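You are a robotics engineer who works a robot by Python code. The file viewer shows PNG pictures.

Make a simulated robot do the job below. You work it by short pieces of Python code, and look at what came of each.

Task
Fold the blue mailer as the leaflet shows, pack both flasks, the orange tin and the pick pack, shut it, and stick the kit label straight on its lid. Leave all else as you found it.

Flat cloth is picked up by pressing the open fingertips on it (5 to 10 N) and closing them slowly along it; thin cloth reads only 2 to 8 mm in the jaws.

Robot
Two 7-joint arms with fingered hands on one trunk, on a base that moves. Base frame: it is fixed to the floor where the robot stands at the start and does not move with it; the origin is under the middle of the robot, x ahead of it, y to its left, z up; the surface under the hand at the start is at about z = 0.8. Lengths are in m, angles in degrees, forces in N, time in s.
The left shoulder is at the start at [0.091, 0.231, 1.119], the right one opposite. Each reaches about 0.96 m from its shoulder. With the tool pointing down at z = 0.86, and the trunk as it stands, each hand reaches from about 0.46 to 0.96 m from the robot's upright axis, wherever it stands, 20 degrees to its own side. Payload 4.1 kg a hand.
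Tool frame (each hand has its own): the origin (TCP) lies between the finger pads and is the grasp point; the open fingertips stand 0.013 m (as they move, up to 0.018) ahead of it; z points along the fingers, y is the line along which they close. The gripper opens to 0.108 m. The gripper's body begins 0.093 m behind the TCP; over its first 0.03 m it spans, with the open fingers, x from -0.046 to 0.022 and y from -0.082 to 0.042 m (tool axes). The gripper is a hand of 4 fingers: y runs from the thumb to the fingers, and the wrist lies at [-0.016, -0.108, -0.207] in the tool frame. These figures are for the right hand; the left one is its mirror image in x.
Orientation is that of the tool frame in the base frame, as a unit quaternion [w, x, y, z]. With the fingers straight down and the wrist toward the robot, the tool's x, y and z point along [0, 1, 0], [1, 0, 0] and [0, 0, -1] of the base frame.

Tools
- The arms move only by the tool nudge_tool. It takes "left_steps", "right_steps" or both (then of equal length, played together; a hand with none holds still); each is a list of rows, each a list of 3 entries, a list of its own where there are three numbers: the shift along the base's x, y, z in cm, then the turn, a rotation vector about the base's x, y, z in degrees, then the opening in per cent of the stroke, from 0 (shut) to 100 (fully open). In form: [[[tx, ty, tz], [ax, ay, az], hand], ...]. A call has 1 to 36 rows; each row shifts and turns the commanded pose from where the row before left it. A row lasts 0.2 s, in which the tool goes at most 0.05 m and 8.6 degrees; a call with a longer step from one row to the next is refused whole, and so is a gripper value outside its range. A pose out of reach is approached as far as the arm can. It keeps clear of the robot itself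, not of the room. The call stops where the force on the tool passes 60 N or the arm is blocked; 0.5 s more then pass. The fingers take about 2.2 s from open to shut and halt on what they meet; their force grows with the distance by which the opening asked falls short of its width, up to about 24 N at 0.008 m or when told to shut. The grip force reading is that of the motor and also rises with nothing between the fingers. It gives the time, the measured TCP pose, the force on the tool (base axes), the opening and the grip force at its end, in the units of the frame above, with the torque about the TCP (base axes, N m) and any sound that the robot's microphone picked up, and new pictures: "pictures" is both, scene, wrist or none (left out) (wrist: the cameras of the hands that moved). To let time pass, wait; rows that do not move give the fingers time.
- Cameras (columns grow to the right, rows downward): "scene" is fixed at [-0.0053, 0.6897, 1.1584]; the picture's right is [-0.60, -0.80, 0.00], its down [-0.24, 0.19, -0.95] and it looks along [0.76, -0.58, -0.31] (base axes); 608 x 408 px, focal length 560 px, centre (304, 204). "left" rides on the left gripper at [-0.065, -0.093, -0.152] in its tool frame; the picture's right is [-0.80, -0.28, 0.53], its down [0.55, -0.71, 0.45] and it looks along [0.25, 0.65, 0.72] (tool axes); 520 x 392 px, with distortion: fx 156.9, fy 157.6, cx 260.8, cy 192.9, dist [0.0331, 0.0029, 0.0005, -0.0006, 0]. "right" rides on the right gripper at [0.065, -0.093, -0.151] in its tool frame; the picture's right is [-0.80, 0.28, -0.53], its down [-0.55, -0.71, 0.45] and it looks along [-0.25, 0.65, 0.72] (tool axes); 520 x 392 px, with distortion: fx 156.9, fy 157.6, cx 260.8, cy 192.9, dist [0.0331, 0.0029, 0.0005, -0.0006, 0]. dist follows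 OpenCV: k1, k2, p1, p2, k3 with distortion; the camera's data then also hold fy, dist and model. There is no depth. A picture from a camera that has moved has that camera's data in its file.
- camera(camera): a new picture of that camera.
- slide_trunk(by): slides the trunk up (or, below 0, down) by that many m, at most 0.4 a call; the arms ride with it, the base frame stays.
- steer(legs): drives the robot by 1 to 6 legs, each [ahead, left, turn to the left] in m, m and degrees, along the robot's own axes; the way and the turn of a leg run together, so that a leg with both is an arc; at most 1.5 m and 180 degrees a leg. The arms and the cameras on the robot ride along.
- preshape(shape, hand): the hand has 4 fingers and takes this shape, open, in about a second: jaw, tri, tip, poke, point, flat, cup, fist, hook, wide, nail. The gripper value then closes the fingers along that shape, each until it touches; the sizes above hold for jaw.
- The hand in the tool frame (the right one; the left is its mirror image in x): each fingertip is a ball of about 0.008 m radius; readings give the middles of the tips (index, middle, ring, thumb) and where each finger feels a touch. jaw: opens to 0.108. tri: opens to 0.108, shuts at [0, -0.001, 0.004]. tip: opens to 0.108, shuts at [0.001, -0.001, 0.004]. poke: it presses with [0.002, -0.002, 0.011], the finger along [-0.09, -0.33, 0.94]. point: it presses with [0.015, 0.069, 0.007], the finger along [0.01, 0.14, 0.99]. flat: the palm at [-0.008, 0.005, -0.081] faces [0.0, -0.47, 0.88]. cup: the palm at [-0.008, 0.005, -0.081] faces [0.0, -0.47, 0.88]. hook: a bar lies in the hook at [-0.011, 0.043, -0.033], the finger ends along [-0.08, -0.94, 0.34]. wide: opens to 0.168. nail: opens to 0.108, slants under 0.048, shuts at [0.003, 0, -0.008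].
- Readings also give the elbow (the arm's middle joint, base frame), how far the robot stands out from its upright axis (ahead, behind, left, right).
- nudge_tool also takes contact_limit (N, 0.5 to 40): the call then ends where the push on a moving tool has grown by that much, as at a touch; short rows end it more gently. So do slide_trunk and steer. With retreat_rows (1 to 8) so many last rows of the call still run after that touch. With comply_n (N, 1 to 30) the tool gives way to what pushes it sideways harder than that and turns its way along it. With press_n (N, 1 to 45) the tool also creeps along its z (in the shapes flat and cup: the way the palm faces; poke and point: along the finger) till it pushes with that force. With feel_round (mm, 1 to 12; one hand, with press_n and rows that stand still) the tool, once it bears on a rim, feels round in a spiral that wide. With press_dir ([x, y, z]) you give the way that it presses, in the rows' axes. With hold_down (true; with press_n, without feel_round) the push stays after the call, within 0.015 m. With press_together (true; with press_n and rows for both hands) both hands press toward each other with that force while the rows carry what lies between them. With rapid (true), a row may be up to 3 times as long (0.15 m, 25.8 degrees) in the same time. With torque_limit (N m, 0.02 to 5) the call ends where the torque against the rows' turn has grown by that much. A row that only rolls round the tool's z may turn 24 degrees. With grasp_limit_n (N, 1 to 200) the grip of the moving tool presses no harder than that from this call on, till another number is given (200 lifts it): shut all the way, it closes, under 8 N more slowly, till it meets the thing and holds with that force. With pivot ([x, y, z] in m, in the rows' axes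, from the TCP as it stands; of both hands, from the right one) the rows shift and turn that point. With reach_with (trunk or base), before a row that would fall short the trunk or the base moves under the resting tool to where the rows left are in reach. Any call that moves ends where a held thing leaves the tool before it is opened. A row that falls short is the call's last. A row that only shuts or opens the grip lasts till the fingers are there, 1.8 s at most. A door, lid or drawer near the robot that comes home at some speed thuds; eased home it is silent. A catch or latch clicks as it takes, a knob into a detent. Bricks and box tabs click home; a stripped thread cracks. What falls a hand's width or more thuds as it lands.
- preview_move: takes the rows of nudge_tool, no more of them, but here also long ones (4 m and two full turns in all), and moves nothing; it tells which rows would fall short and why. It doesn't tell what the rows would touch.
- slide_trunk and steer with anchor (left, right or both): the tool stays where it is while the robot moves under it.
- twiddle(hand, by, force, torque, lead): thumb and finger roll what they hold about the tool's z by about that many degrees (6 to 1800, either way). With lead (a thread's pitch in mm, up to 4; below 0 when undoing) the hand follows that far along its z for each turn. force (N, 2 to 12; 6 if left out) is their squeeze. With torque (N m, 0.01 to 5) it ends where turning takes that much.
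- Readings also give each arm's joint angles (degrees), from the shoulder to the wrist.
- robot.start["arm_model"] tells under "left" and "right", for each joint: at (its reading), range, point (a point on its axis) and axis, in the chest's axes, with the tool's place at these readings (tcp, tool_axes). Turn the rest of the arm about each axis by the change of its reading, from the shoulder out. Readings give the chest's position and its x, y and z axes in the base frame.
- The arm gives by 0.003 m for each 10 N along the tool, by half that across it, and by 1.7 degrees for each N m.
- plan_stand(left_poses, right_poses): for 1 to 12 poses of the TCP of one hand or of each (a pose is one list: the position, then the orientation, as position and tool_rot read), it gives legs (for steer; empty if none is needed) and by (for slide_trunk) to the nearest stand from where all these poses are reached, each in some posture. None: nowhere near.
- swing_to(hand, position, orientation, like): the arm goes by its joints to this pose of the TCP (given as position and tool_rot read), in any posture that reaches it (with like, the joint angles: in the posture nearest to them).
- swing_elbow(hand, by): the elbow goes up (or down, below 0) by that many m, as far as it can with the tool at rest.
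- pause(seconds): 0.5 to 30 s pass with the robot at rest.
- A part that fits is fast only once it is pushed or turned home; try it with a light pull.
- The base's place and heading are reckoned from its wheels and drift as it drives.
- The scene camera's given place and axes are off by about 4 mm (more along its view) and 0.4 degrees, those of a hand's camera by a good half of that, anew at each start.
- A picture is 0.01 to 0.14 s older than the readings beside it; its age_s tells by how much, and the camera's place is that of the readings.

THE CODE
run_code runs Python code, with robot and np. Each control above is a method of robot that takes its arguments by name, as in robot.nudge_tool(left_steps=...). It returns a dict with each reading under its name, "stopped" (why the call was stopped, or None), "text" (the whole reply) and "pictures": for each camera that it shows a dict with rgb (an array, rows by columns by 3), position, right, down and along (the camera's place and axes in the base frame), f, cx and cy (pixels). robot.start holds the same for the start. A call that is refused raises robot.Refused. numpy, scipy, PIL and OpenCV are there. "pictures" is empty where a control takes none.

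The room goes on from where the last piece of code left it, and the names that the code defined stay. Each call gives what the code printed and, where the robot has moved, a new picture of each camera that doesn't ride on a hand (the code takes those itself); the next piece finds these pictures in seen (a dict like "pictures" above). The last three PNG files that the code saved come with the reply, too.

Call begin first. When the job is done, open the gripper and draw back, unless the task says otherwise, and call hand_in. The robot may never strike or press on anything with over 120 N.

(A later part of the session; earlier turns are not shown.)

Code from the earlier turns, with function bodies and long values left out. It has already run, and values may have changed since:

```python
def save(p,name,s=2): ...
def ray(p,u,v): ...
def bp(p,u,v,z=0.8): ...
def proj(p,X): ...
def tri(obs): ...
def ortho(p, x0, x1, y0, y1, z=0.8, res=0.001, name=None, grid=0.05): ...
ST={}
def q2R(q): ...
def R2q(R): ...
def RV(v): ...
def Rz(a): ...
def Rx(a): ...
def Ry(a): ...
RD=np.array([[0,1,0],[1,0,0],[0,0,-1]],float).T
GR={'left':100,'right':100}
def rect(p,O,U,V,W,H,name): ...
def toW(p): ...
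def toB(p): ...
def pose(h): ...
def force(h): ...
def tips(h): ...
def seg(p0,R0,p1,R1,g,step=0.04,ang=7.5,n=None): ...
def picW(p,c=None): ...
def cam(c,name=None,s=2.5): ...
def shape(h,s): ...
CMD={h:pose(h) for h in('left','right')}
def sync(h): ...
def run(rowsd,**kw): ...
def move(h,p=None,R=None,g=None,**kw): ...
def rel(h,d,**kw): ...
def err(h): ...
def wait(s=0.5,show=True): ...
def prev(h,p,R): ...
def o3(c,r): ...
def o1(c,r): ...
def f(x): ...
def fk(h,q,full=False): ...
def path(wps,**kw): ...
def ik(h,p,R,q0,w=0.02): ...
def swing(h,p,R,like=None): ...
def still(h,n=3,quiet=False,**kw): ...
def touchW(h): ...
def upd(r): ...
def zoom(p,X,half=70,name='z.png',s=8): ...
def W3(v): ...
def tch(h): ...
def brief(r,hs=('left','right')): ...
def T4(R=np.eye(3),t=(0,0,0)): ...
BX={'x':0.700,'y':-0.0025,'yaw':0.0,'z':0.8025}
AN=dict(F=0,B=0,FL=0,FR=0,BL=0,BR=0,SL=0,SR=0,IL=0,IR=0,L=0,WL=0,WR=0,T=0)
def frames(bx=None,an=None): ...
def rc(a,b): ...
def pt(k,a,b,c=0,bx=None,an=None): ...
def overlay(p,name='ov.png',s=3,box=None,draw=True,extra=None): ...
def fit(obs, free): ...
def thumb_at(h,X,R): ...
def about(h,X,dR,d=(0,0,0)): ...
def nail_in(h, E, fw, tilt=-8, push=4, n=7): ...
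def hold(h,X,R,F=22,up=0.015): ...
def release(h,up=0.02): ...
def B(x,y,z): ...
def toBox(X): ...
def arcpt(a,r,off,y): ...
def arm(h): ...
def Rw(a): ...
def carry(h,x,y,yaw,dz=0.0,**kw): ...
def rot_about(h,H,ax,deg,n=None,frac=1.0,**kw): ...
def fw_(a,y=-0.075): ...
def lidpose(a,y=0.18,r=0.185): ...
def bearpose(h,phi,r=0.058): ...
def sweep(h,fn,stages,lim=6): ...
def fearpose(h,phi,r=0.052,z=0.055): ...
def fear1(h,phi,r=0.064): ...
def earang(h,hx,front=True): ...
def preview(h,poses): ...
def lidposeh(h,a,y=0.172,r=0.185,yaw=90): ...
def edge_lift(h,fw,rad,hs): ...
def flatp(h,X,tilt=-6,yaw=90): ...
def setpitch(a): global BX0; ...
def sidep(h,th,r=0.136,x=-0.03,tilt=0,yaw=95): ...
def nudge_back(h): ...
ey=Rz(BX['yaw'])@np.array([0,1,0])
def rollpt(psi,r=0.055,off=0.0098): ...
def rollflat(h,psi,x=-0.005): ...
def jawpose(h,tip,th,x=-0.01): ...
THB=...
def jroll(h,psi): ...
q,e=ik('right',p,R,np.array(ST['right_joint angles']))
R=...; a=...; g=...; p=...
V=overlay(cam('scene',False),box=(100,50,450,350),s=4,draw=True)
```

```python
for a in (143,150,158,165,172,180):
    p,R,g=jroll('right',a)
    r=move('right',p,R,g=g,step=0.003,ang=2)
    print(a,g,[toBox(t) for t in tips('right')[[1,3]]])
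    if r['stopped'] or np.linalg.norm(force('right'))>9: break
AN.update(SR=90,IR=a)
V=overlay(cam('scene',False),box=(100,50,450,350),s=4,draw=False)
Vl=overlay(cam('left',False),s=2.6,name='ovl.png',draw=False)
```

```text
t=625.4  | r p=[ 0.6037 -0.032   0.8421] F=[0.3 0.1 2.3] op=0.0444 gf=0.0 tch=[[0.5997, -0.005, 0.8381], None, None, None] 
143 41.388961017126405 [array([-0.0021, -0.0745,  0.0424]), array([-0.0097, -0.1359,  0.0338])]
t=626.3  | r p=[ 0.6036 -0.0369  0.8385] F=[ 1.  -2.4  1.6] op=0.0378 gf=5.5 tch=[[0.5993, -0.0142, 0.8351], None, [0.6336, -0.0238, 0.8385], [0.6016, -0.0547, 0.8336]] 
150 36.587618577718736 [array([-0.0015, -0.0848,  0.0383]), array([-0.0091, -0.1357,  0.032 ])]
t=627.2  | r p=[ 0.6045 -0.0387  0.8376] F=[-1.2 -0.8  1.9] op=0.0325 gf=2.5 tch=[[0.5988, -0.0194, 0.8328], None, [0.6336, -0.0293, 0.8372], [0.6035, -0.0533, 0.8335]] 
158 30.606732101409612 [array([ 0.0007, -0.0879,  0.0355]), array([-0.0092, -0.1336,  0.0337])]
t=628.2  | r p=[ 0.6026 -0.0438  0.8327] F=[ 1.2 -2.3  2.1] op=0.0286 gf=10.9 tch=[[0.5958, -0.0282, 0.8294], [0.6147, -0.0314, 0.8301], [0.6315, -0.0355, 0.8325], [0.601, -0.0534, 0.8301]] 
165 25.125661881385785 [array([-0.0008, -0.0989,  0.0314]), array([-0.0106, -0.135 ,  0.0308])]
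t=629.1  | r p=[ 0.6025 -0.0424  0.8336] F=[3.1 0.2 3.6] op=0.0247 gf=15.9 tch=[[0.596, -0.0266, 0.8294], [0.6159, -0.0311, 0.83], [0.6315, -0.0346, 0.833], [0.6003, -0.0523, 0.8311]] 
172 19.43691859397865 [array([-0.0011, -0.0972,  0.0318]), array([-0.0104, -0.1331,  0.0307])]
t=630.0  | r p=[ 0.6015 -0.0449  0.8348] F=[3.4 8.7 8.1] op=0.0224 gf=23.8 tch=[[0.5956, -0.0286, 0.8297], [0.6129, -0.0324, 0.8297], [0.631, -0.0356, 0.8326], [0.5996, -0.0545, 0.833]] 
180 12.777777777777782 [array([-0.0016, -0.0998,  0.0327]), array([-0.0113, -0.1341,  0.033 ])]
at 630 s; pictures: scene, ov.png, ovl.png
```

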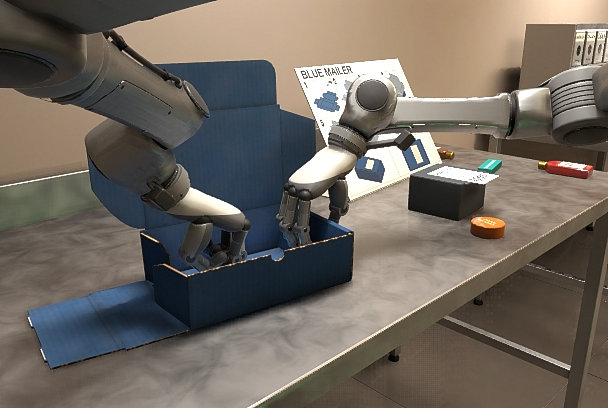

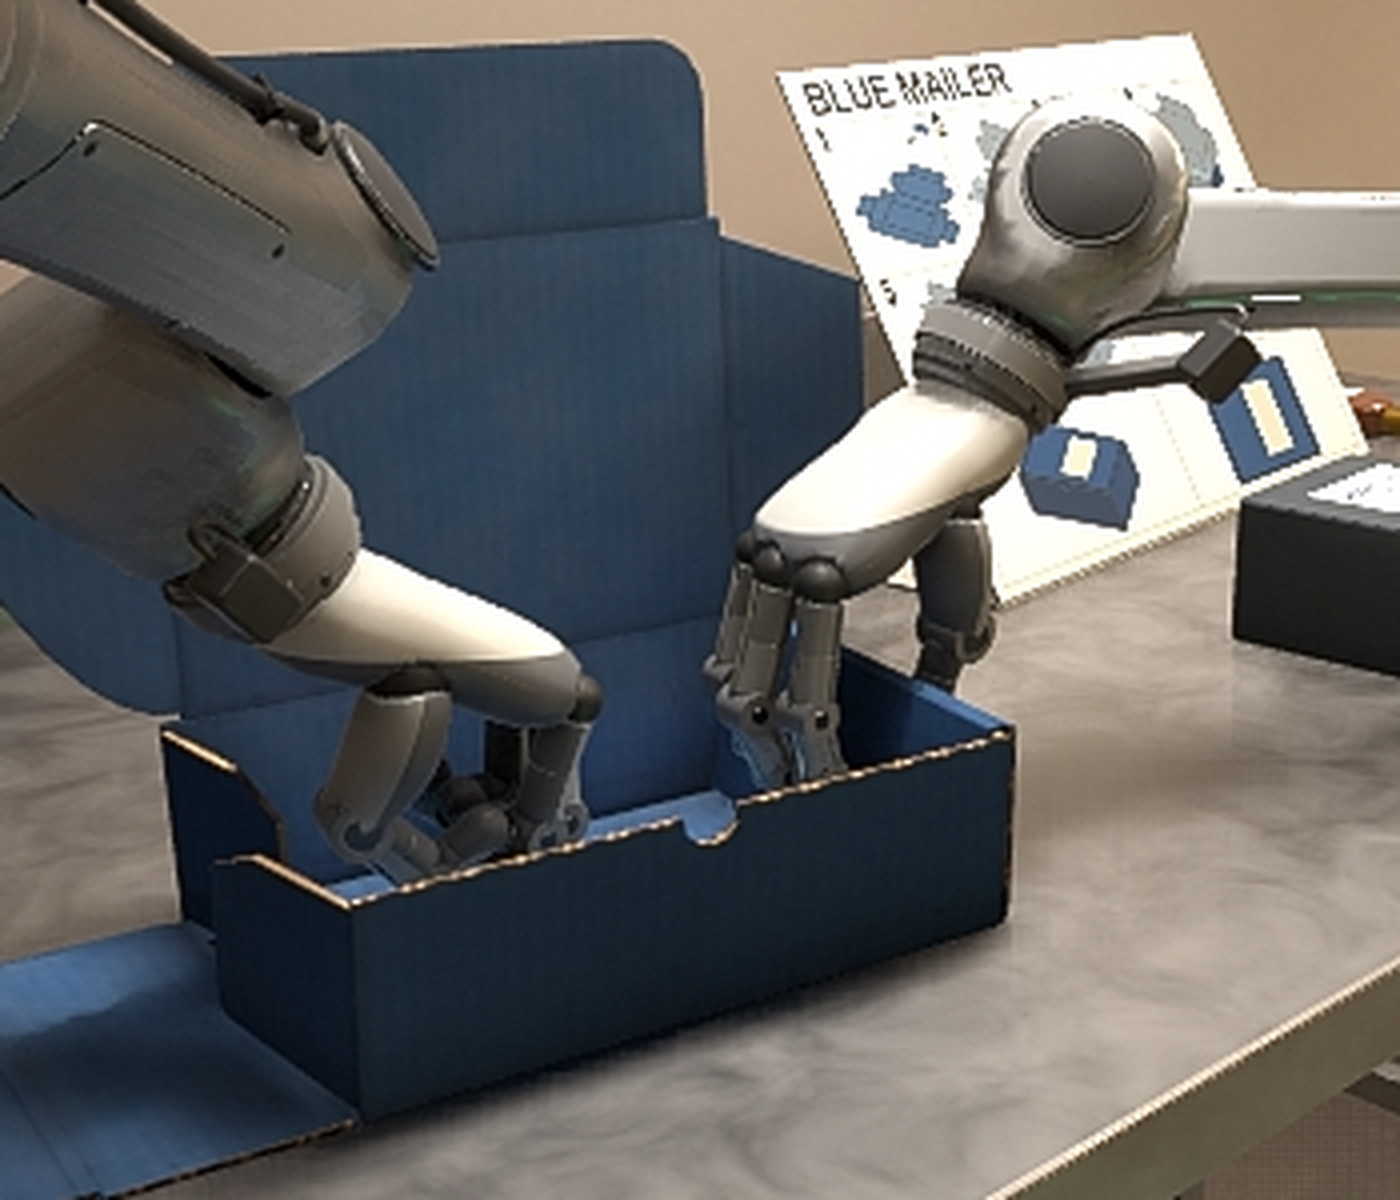

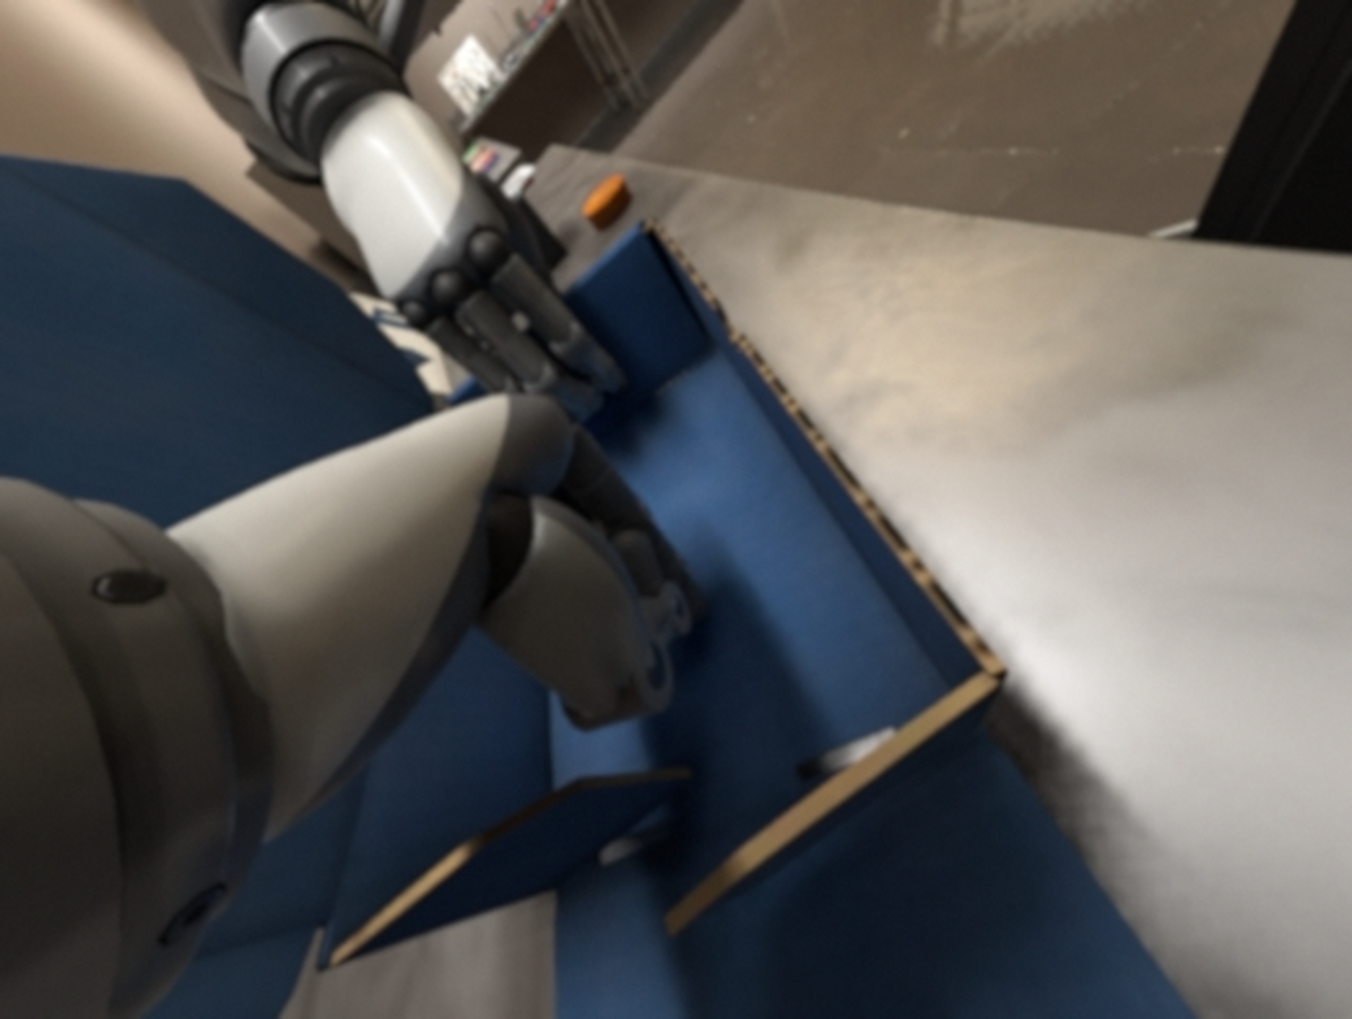

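```python
for i in range(4):
    r=rel('right',np.array([0,0,0.002])+ey*0.0005,g=0,step=0.001)
    r=still('right',3)
    print([toBox(t) for t in tips('right')[[1,3]]], ST['right_torque'])
    if force('right')[2]<-3 or 'click' in r['text']: break
V=overlay(cam('scene',False),box=(100,50,450,350),s=4,draw=False)
Vl=overlay(cam('left',False),s=2.6,name='ovl.png',draw=False)
```

```text
t=631.1  | r p=[ 0.602  -0.0446  0.8333] F=[6.2 7.5 5.4] op=0.0225 gf=24.4 tch=[[0.5956, -0.029, 0.8297], [0.6138, -0.0324, 0.8287], [0.6309, -0.0372, 0.8323], [0.6008, -0.0529, 0.8316]] 
t=632.3  | r p=[ 0.6019 -0.0445  0.8333] F=[5.6 6.9 5.7] op=0.0225 gf=23.7 tch=[[0.5969, -0.0292, 0.8285], [0.6137, -0.0322, 0.8282], [0.6308, -0.0369, 0.8324], [0.6006, -0.053, 0.831]] 
[array([-0.001 , -0.0997,  0.031 ]), array([-0.011 , -0.1337,  0.0316])] [0.21, -0.01, 0.01]
t=633.4  | r p=[ 0.6021 -0.0444  0.8331] F=[4.2 3.7 2.1] op=0.0224 gf=24.0 tch=[[0.5961, -0.0303, 0.8278], [0.6132, -0.0337, 0.8288], [0.6316, -0.0374, 0.8319], [0.6003, -0.0546, 0.8311]] 
t=634.6  | r p=[ 0.602  -0.0448  0.833 ] F=[3.9 3.7 2.4] op=0.0221 gf=24.0 tch=[[0.5956, -0.0314, 0.8287], [0.6132, -0.0353, 0.8288], [0.631, -0.0396, 0.8326], [0.6008, -0.0536, 0.8305]] 
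[array([-0.0008, -0.1016,  0.0313]), array([-0.0109, -0.1339,  0.0313])] [0.16, 0.02, 0.01]
t=635.7  | r p=[ 0.6014 -0.044   0.8338] F=[2.3 1.8 0. ] op=0.0194 gf=23.7 tch=[[0.5935, -0.0319, 0.8305], [0.6126, -0.0361, 0.8308], [0.6303, -0.0404, 0.8334], [0.5994, -0.0527, 0.8313]] 
t=636.8  | r p=[ 0.6    -0.0468  0.8333] F=[ 2.4 -0.2 -0.1] op=0.0179 gf=24.1 tch=[[0.5931, -0.0365, 0.8291], [0.6103, -0.041, 0.831], [0.628, -0.0436, 0.8338], [0.5981, -0.0545, 0.8313]] 
[array([-0.0036, -0.1075,  0.0323]), array([-0.0131, -0.1346,  0.031 ])] [0.02, 0.03, -0.05]
t=638.0  | r p=[ 0.6005 -0.0452  0.8355] F=[ 0.6 -2.1  0. ] op=0.0150 gf=23.1 tch=[[0.5919, -0.0359, 0.8323], [0.6108, -0.0401, 0.8333], [0.6285, -0.0442, 0.836], [0.5985, -0.0523, 0.833]] 
t=639.1  | r p=[ 0.6003 -0.0464  0.8359] F=[-0.1 -3.3  0.1] op=0.0134 gf=24.0 tch=[[0.5934, -0.0407, 0.8333], [0.6101, -0.0436, 0.834], [0.6268, -0.0467, 0.8375], [0.5991, -0.0534, 0.8338]] 
[array([-0.0025, -0.11  ,  0.0348]), array([-0.0123, -0.1335,  0.0336])] [0.02, 0.03, 0.07]
at 639 s; pictures: scene, ov.png, ovl.png
```

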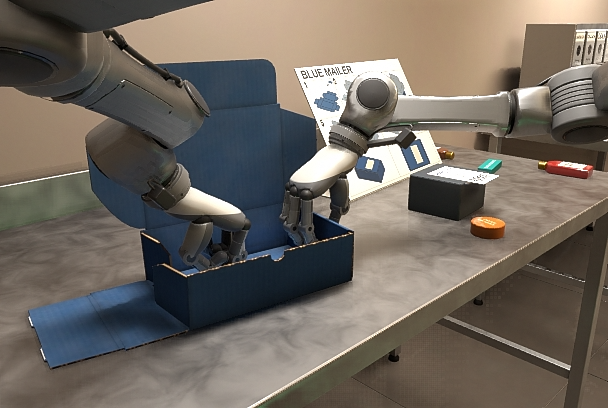

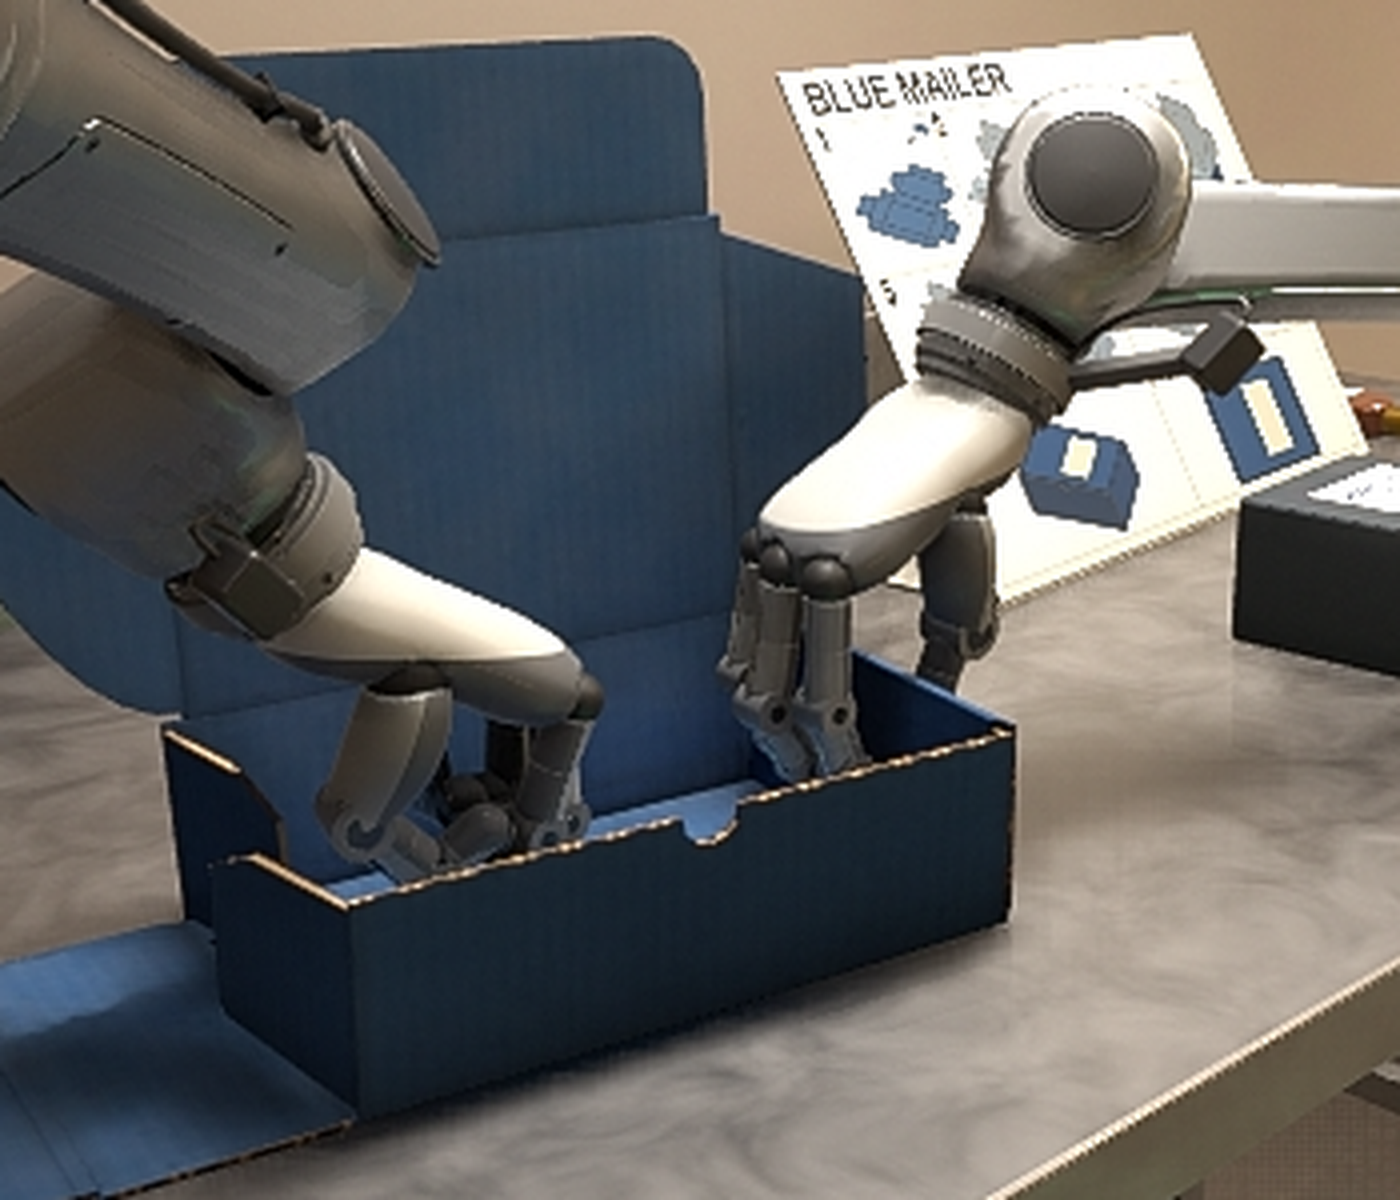

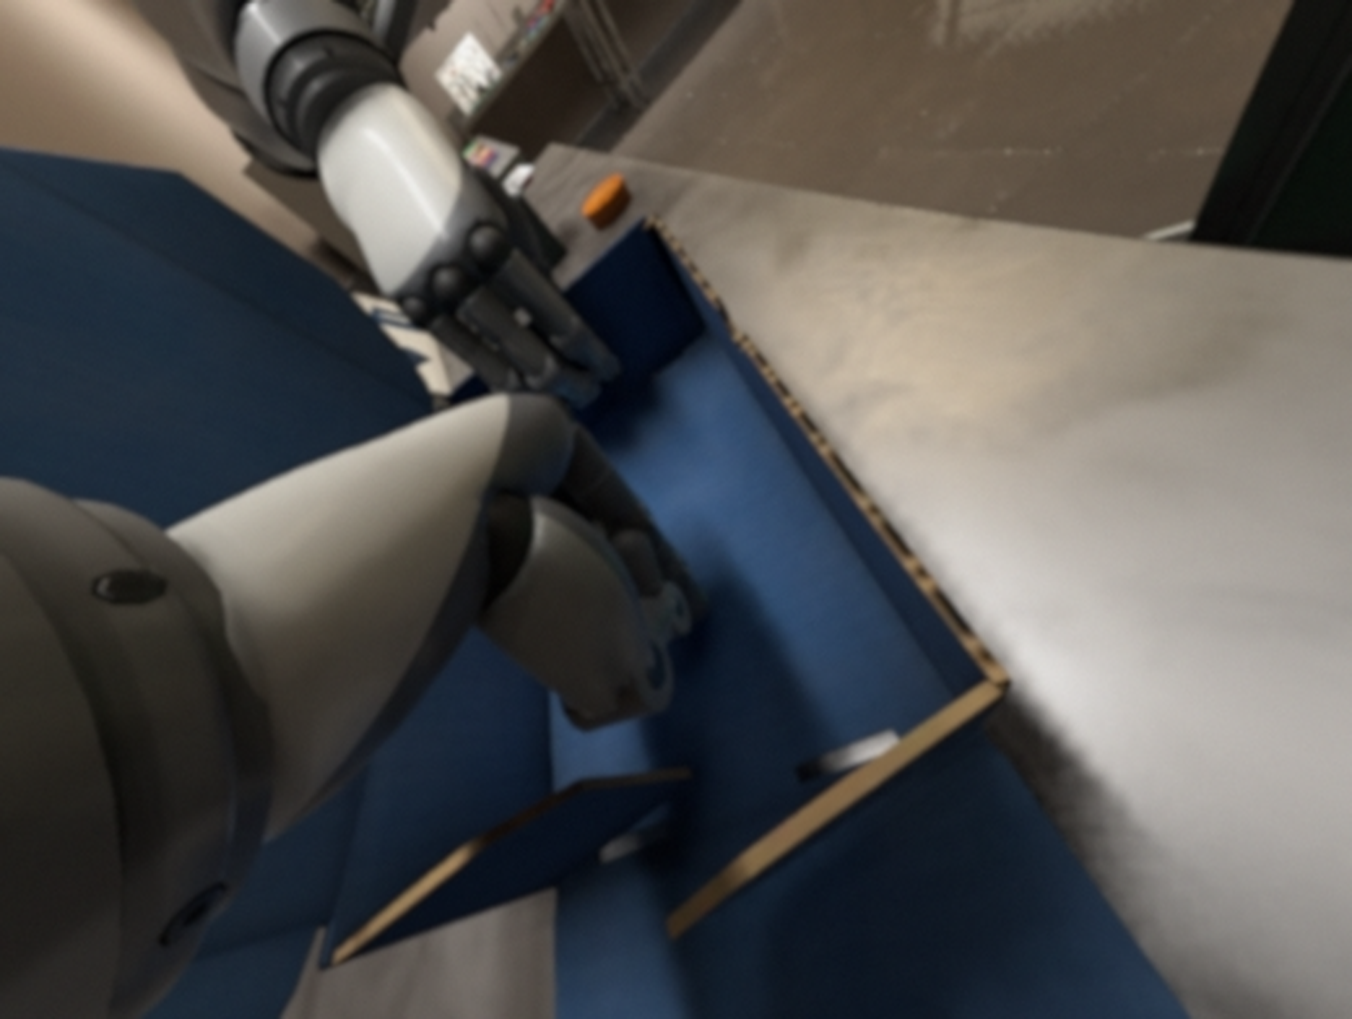

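```python
import inspect
print(THB)
ps=cam('scene','s.png',2); pr=cam('right','r.png',2.5); pl=cam('left','l.png',2.5)
print([toBox(t).round(4) for t in tips('right')])
```

```text
{60: (-0.028, 0.068), 75: (-0.017, 0.063), 90: (-0.012, 0.058), 105: (-0.011, 0.05), 120: (-0.0105, 0.042), 135: (-0.0105, 0.036), 150: (-0.0105, 0.031), 165: (-0.0105, 0.028), 180: (-0.0105, 0.026)}
[array([-0.0207, -0.11  ,  0.0326]), array([-0.0025, -0.11  ,  0.0348]), array([ 0.0147, -0.1099,  0.0378]), array([-0.0123, -0.1335,  0.0336])]
at 639 s; pictures: s.png, r.png, l.png
```

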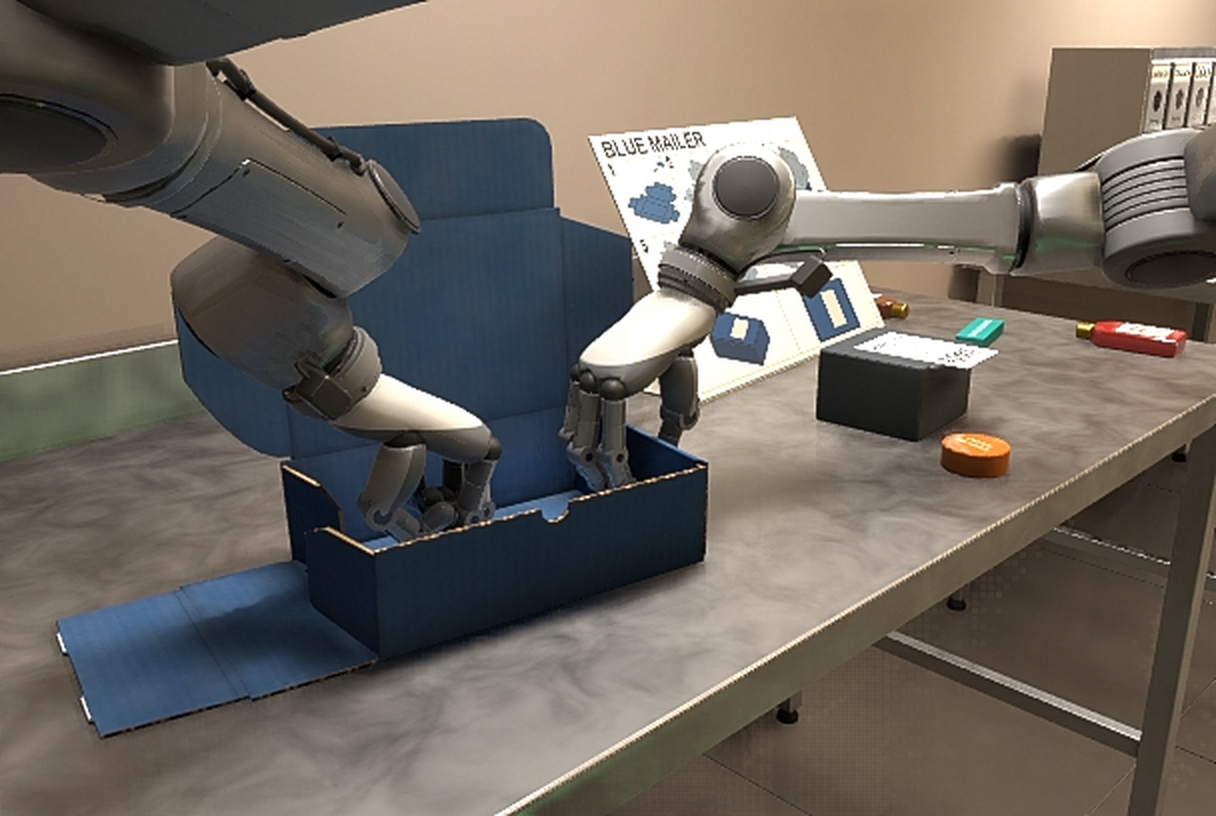

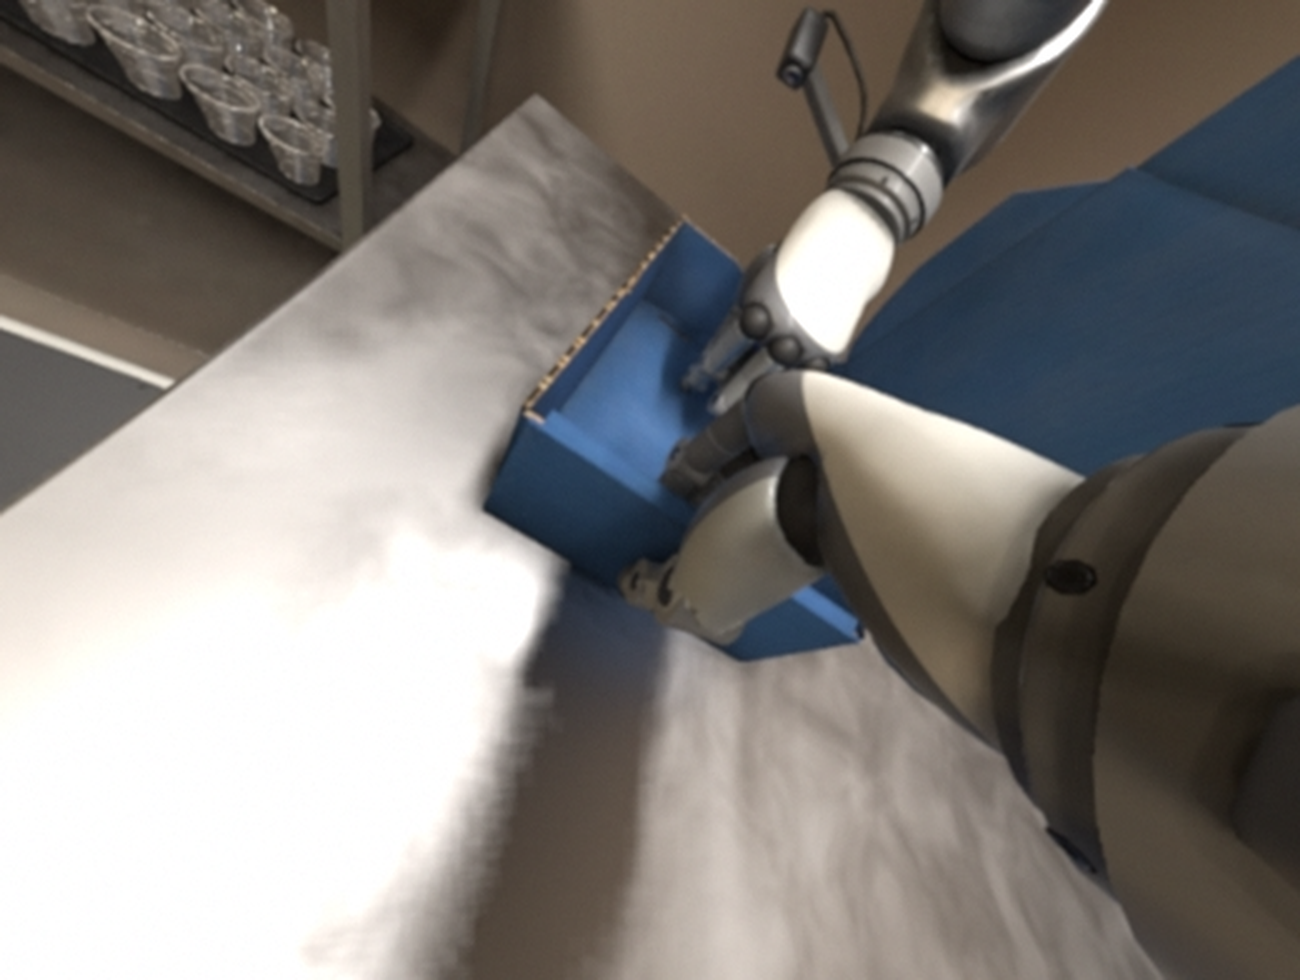

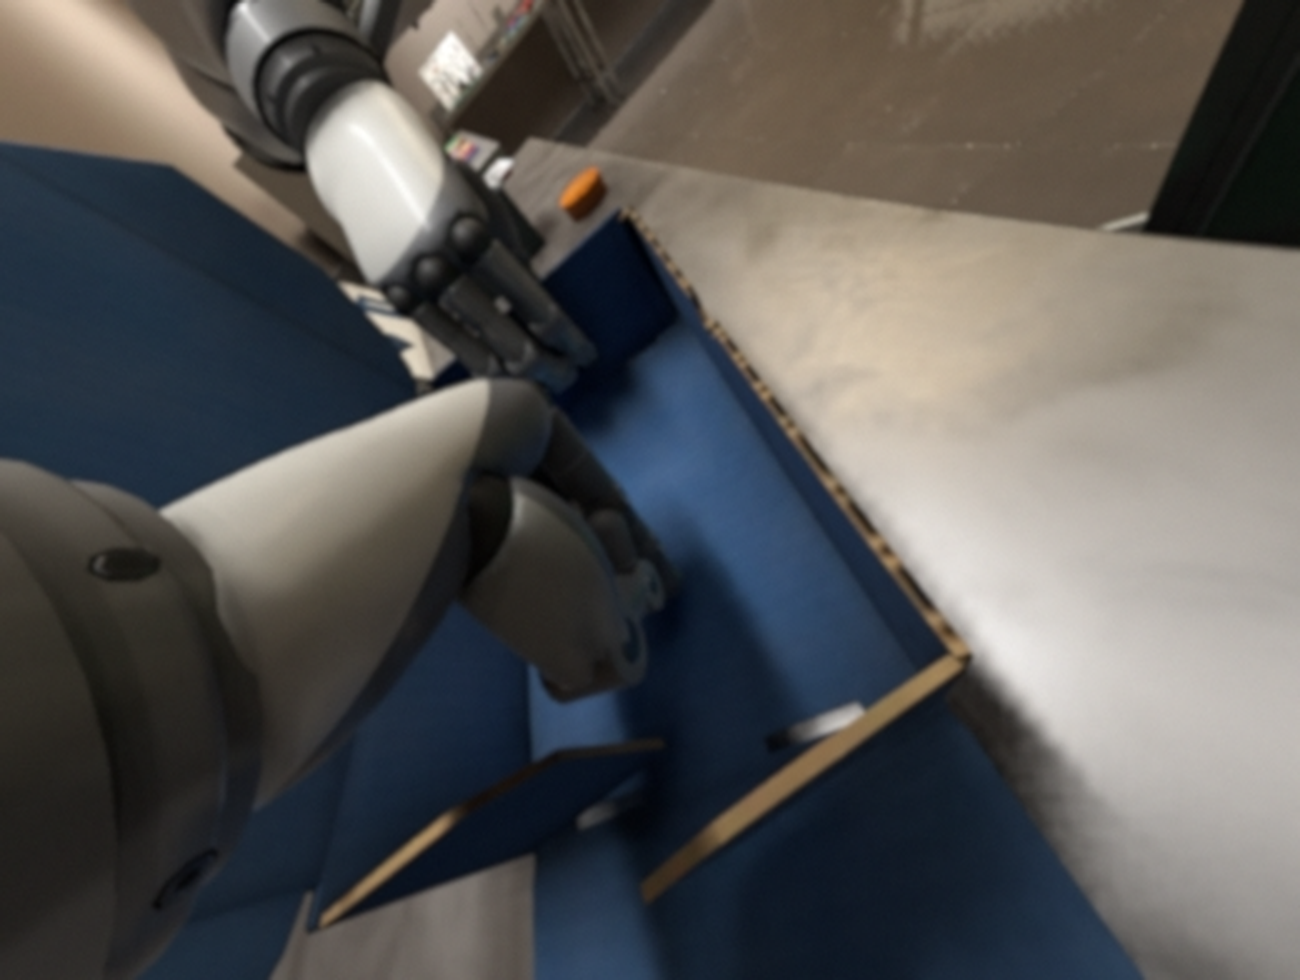

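```python
ex=Rz(BX['yaw'])@np.array([1,0,0.]); ey=Rz(BX['yaw'])@np.array([0,1,0.])
print(CMD['right'][0]-pose('right')[0])
r=still('right',3); print(r['text'][:1500])
for d in ([0,-0.001,0],[0,-0.001,-0.001],[0,0,-0.0015]):
    rel('right',ex*d[0]+ey*d[1]+np.array([0,0,d[2]]))
pl=cam('left',False)
overlay(pl,'l.png',7,(190,60,330,190),draw=False)
```

```text
[0.0026 0.0004 0.0011]
t=640.3  | r p=[ 0.6005 -0.0468  0.8359] F=[-0.2 -5.1  0. ] op=0.0109 gf=23.9 tch=[[0.5923, -0.0414, 0.8324], [0.6104, -0.0442, 0.8343], [0.6278, -0.0484, 0.8368], [0.5988, -0.0514, 0.8334]] 
time: 640.3
left_position: [0.6269, 0.3577, 0.8114]
left_tool_rot: [0.0, 1.0, -0.013, -0.001]
left_contact_force: [-1.6, 0.0, 16.3]
left_mean force: [-1.95, 1.0, 16.26]
left_still pressing with: 16
left_torque: [0.15, 0.08, 0.01]
left_opening: 0.0
left_grip_force: 0.1
left_shape: poke
left_fingertips: [[-0.0046, -0.0097, -0.0021], [0.0091, -0.0035, -0.0513], [0.0269, -0.0079, -0.0597], [-0.0053, -0.0045, -0.0439]]
left_touch: [[-0.0076, -0.0085, 0.0061], -, -, -]
left_joint angles: [69.9, 45.0, -86.2, 84.7, 118.1, -45.6, -63.8]
left_elbow: [0.3819, 0.626, 1.1809]
right_position: [0.6168, 0.1929, 0.8359]
right_tool_rot: [-0.002, 0.032, 0.999, 0.0]
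right_contact_force: [0.5, -4.5, -0.6]
right_mean force: [0.45, -5.06, 0.01]
right_torque: [0.02, -0.03, 0.03]
right_opening: 0.0109
right_grip_force: 23.9
right_shape: jaw
right_fingertips: [[0.0095, 0.0106, 0.0035], [-0.0095, 0.009, 0.0006], [-0.0278, 0.0106, -0.0006], [0.0013, -0.0093, 0.0023]]
right_touch: [[0.0091, 0.0037, 0.0035], [-0.0092, 0.0045, 0.0016], [-0.0271, 0.0037, -0.001], [0.0008, -0.0049, 0.0025]]
right_joint angles: [46.1, 34.2, -47.8, 78.5, -99.2, 61.4, 136.0]
right_elbow: [0.4312, -0.183, 1.0386]
right joints allow a turn about the tool's z of: [50.0, -360.0]
trunk travel left (down, up): [-0.741, 0.199]
robot x, y, heading: [0.0153, 0.1609, 7.3]
stands out: [0.716, 0.289, 0.493, 0.48]
chest position: [0.0201, 0.1598, 1.2362]
chest axes: [[0.9923, 0.1238, -0.0033], [-0.1238, 0.9923, 0.0008], [0.0034, -0.0004, 1.
t=641.0  | r p=[ 0.6002 -0.0469  0.8362] F=[-0.2 -2.9  0.8] op=0.0090 gf=24.2 tch=[[0.5928, -0.0403, 0.8326], [0.6113, -0.0436, 0.8342], [0.6271, -0.0482, 0.8365], [0.5982, -0.0518, 0.834]] 
t=642.5  | r p=[ 0.5993 -0.0482  0.837 ] F=[ 0.6  2.6 -0.4] op=0.0083 gf=24.4 tch=[[0.5929, -0.0418, 0.8329], [0.6108, -0.0449, 0.8345], [0.6274, -0.0488, 0.8366], [0.5978, -0.0519, 0.8344]] 
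t=643.2  | r p=[ 0.6012 -0.0464  0.8354] F=[0.4 3.1 0.2] op=0.0078 gf=23.4 tch=[[0.5943, -0.04, 0.8316], [0.6103, -0.0421, 0.8335], [0.6287, -0.0468, 0.8354], [0.5988, -0.0498, 0.8339]]
at 643 s; pictures: scene, l.png
```

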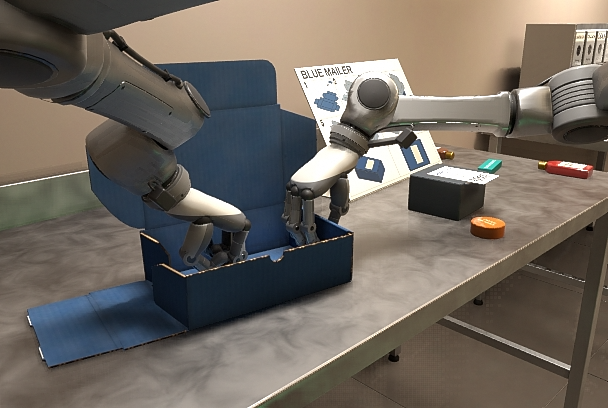

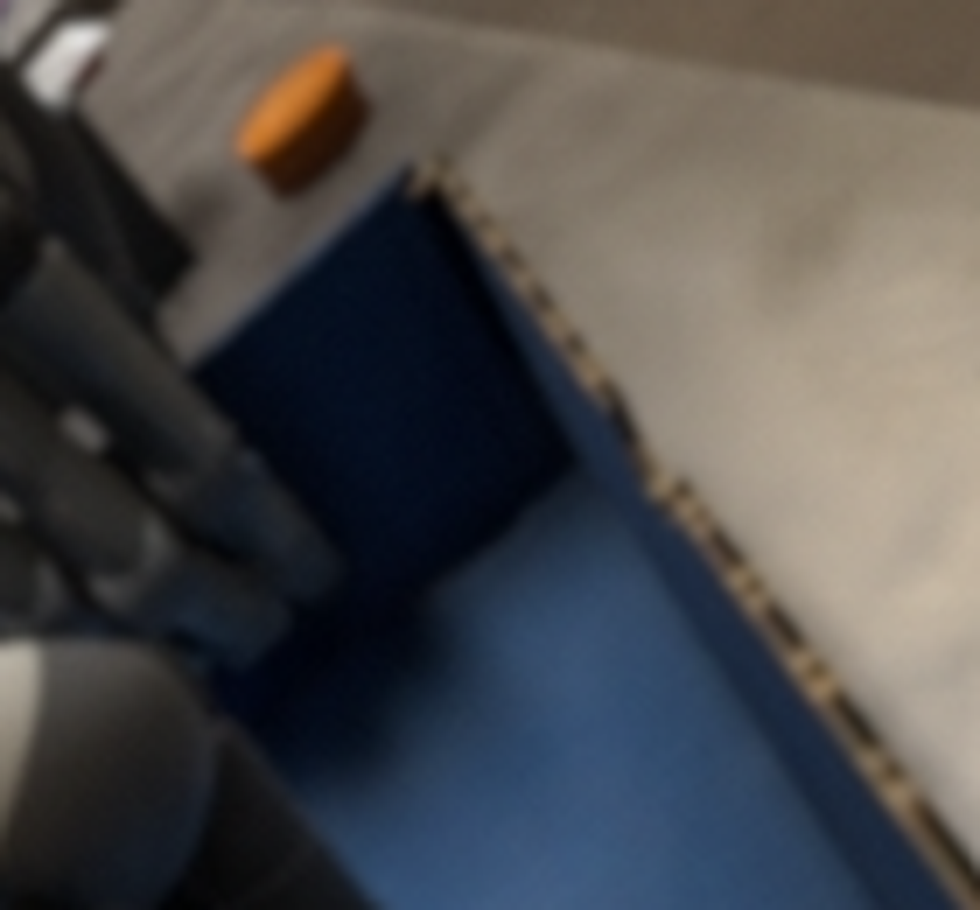

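```python
still('right',5)
for k in range(3):
    rel('right',[0,0,-0.0012]); still('right',2)
    if force('right')[2]>8: break
print([toBox(t).round(4) for t in tips('right')])
```

```text
t=644.7  | r p=[ 0.6012 -0.0465  0.8352] F=[0.5 3.6 0. ] op=0.0075 gf=24.2 tch=[[0.5944, -0.0399, 0.8314], [0.6099, -0.0428, 0.833], [0.6283, -0.0468, 0.8363], [0.5994, -0.0503, 0.8333]] 
t=645.4  | r p=[ 0.6009 -0.0472  0.8354] F=[ 0.6  2.3 -0.7] op=0.0075 gf=23.8 tch=[[0.5942, -0.0412, 0.8312], [0.609, -0.0438, 0.8337], [0.6291, -0.0474, 0.8361], [0.5984, -0.0503, 0.8332]] 
t=646.3  | r p=[ 0.6011 -0.0473  0.8356] F=[1.  2.8 0. ] op=0.0067 gf=24.4 tch=[[0.5921, -0.0398, 0.8312], [0.6099, -0.0437, 0.8336], [0.6279, -0.0475, 0.8366], [0.5992, -0.0511, 0.8338]] 
t=647.0  | r p=[ 0.6011 -0.0472  0.8354] F=[-0.1  2.6  0. ] op=0.0073 gf=24.3 tch=[[0.593, -0.041, 0.8316], [0.6093, -0.0436, 0.8333], [0.6278, -0.0472, 0.8363], [0.5993, -0.0509, 0.8338]] 
t=647.9  | r p=[ 0.601  -0.0471  0.8353] F=[0.3 2.6 0. ] op=0.0073 gf=24.5 tch=[[0.5937, -0.0407, 0.8313], [0.6098, -0.044, 0.8339], [0.6288, -0.0475, 0.8362], [0.5982, -0.0506, 0.8341]] 
t=648.6  | r p=[ 0.6009 -0.047   0.835 ] F=[-0.8  2.   2.3] op=0.0072 gf=24.5 tch=[[0.5928, -0.0399, 0.8306], [0.6118, -0.0445, 0.8331], [0.6286, -0.0472, 0.8364], [0.5987, -0.0505, 0.8326]] 
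t=649.5  | r p=[ 0.6008 -0.047   0.835 ] F=[-0.1  1.8  2.7] op=0.0072 gf=23.7 tch=[[0.5926, -0.0405, 0.8315], [0.6116, -0.0435, 0.8334], [0.6278, -0.0472, 0.8351], [0.5988, -0.0508, 0.8334]] 
[array([-0.021 , -0.1122,  0.0307]), array([-0.0019, -0.1115,  0.0326]), array([ 0.0151, -0.1112,  0.0361]), array([-0.0131, -0.131 ,  0.0327])]
at 649 s; pictures: scene
```

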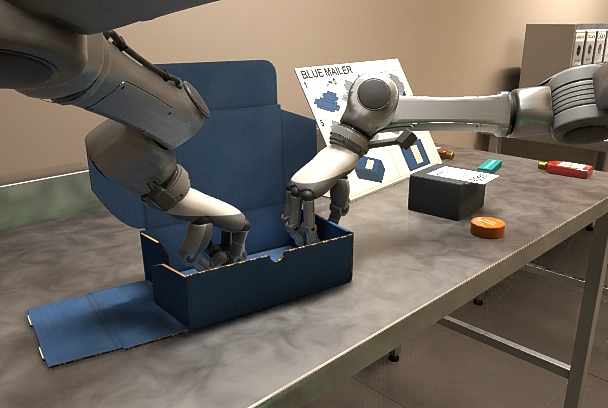

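```python
for g in (4,8,14,20):
    move('right',None,None,g); still('right',2)
pl=cam('left',False)
overlay(pl,'l.png',7,(190,60,330,190),draw=False)
```

```text
t=650.2  | r p=[ 0.6009 -0.0471  0.8351] F=[0.4 2.3 3. ] op=0.0080 gf=12.6 tch=[[0.592, -0.0399, 0.8317], [0.6113, -0.0442, 0.8315], [0.6286, -0.0472, 0.8365], [0.5988, -0.0508, 0.8333]] 
t=651.1  | r p=[ 0.601  -0.0471  0.8353] F=[-0.7  1.3  3.5] op=0.0074 gf=8.8 tch=[[0.5939, -0.0405, 0.8313], [0.6111, -0.0442, 0.8322], [0.6277, -0.0472, 0.836], [0.5991, -0.0506, 0.8327]] 
t=652.5  | r p=[ 0.6011 -0.0472  0.8326] F=[-0.4  1.   1.7] op=0.0096 gf=0.0 tch=[[0.5928, -0.0407, 0.8276], [0.6116, -0.0448, 0.8297], [0.6292, -0.0476, 0.8322], [0.5996, -0.0521, 0.8294]] ['heard: click, click']
t=653.2  | r p=[ 0.601  -0.0469  0.8323] F=[0.3 0.6 1.1] op=0.0101 gf=0.0 tch=[[0.5931, -0.0414, 0.8289], [0.612, -0.0441, 0.8291], [0.628, -0.0485, 0.8335], [0.6009, -0.0514, 0.8311]] 
t=654.1  | r p=[ 0.6008 -0.0469  0.8322] F=[ 0.2 -0.1  0.2] op=0.0145 gf=0.1 
t=654.8  | r p=[ 0.6009 -0.0471  0.8321] F=[ 0.1 -0.1  0. ] op=0.0139 gf=0.0 
t=655.6  | r p=[ 0.601  -0.0471  0.8321] F=[ 0.1 -0.1  0.1] op=0.0193 gf=0.1 
t=656.1  | r p=[ 0.601  -0.0471  0.8321] F=[-0.2 -0.3  0.2] op=0.0193 gf=0.0
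at 656 s; pictures: scene, l.png
```

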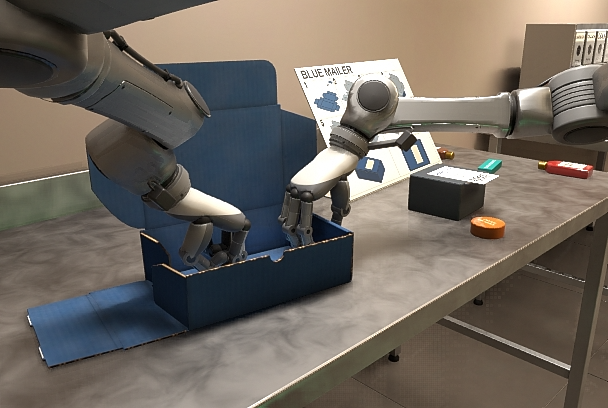

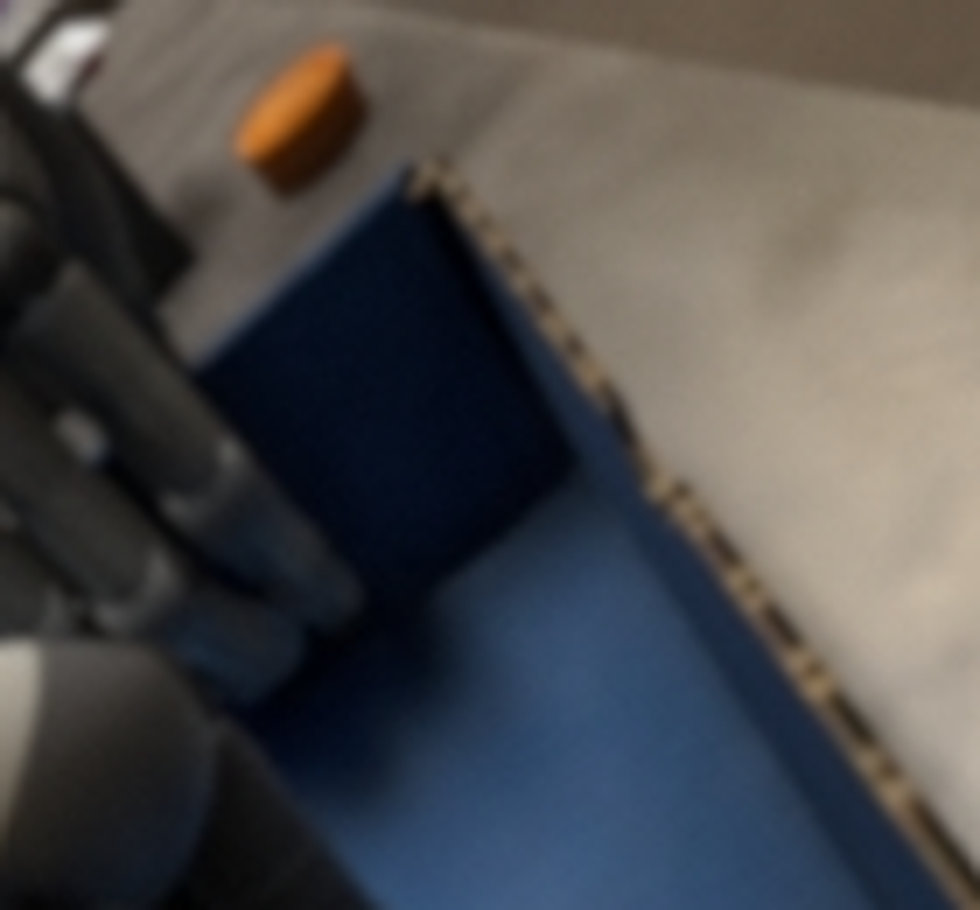

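```python
move('right',None,None,35,quiet=True); still('right',2,quiet=True)
rel('right',[0,0,0.075],contact_limit=5)
release('left',0.02)
rel('left',[0,0,0.07])
rel('right',[-0.03,-0.02,0.05])
ps=cam('scene',False); Vs=overlay(ps,'s.png',3,(0,40,420,400))
pl=cam('left',False); Vl=overlay(pl,'l.png',2.5)
pr=cam('right',False); Vr=overlay(pr,'r.png',2.5)
```

```text
t=661.6  | r p=[ 0.6009 -0.0459  0.906 ] F=[ 0.6 -0.3  0.4] op=0.0344 gf=0.0 
t=663.2  | l p=[0.6313 0.1168 0.9013] F=[-0.2 -0.6  0.4] op=0.0000 gf=0.1 
t=664.7  | r p=[ 0.5697 -0.0669  0.9558] F=[ 0.2  0.1 -1.1] op=0.0344 gf=0.0
at 665 s; pictures: scene, s.png, l.png, r.png
```

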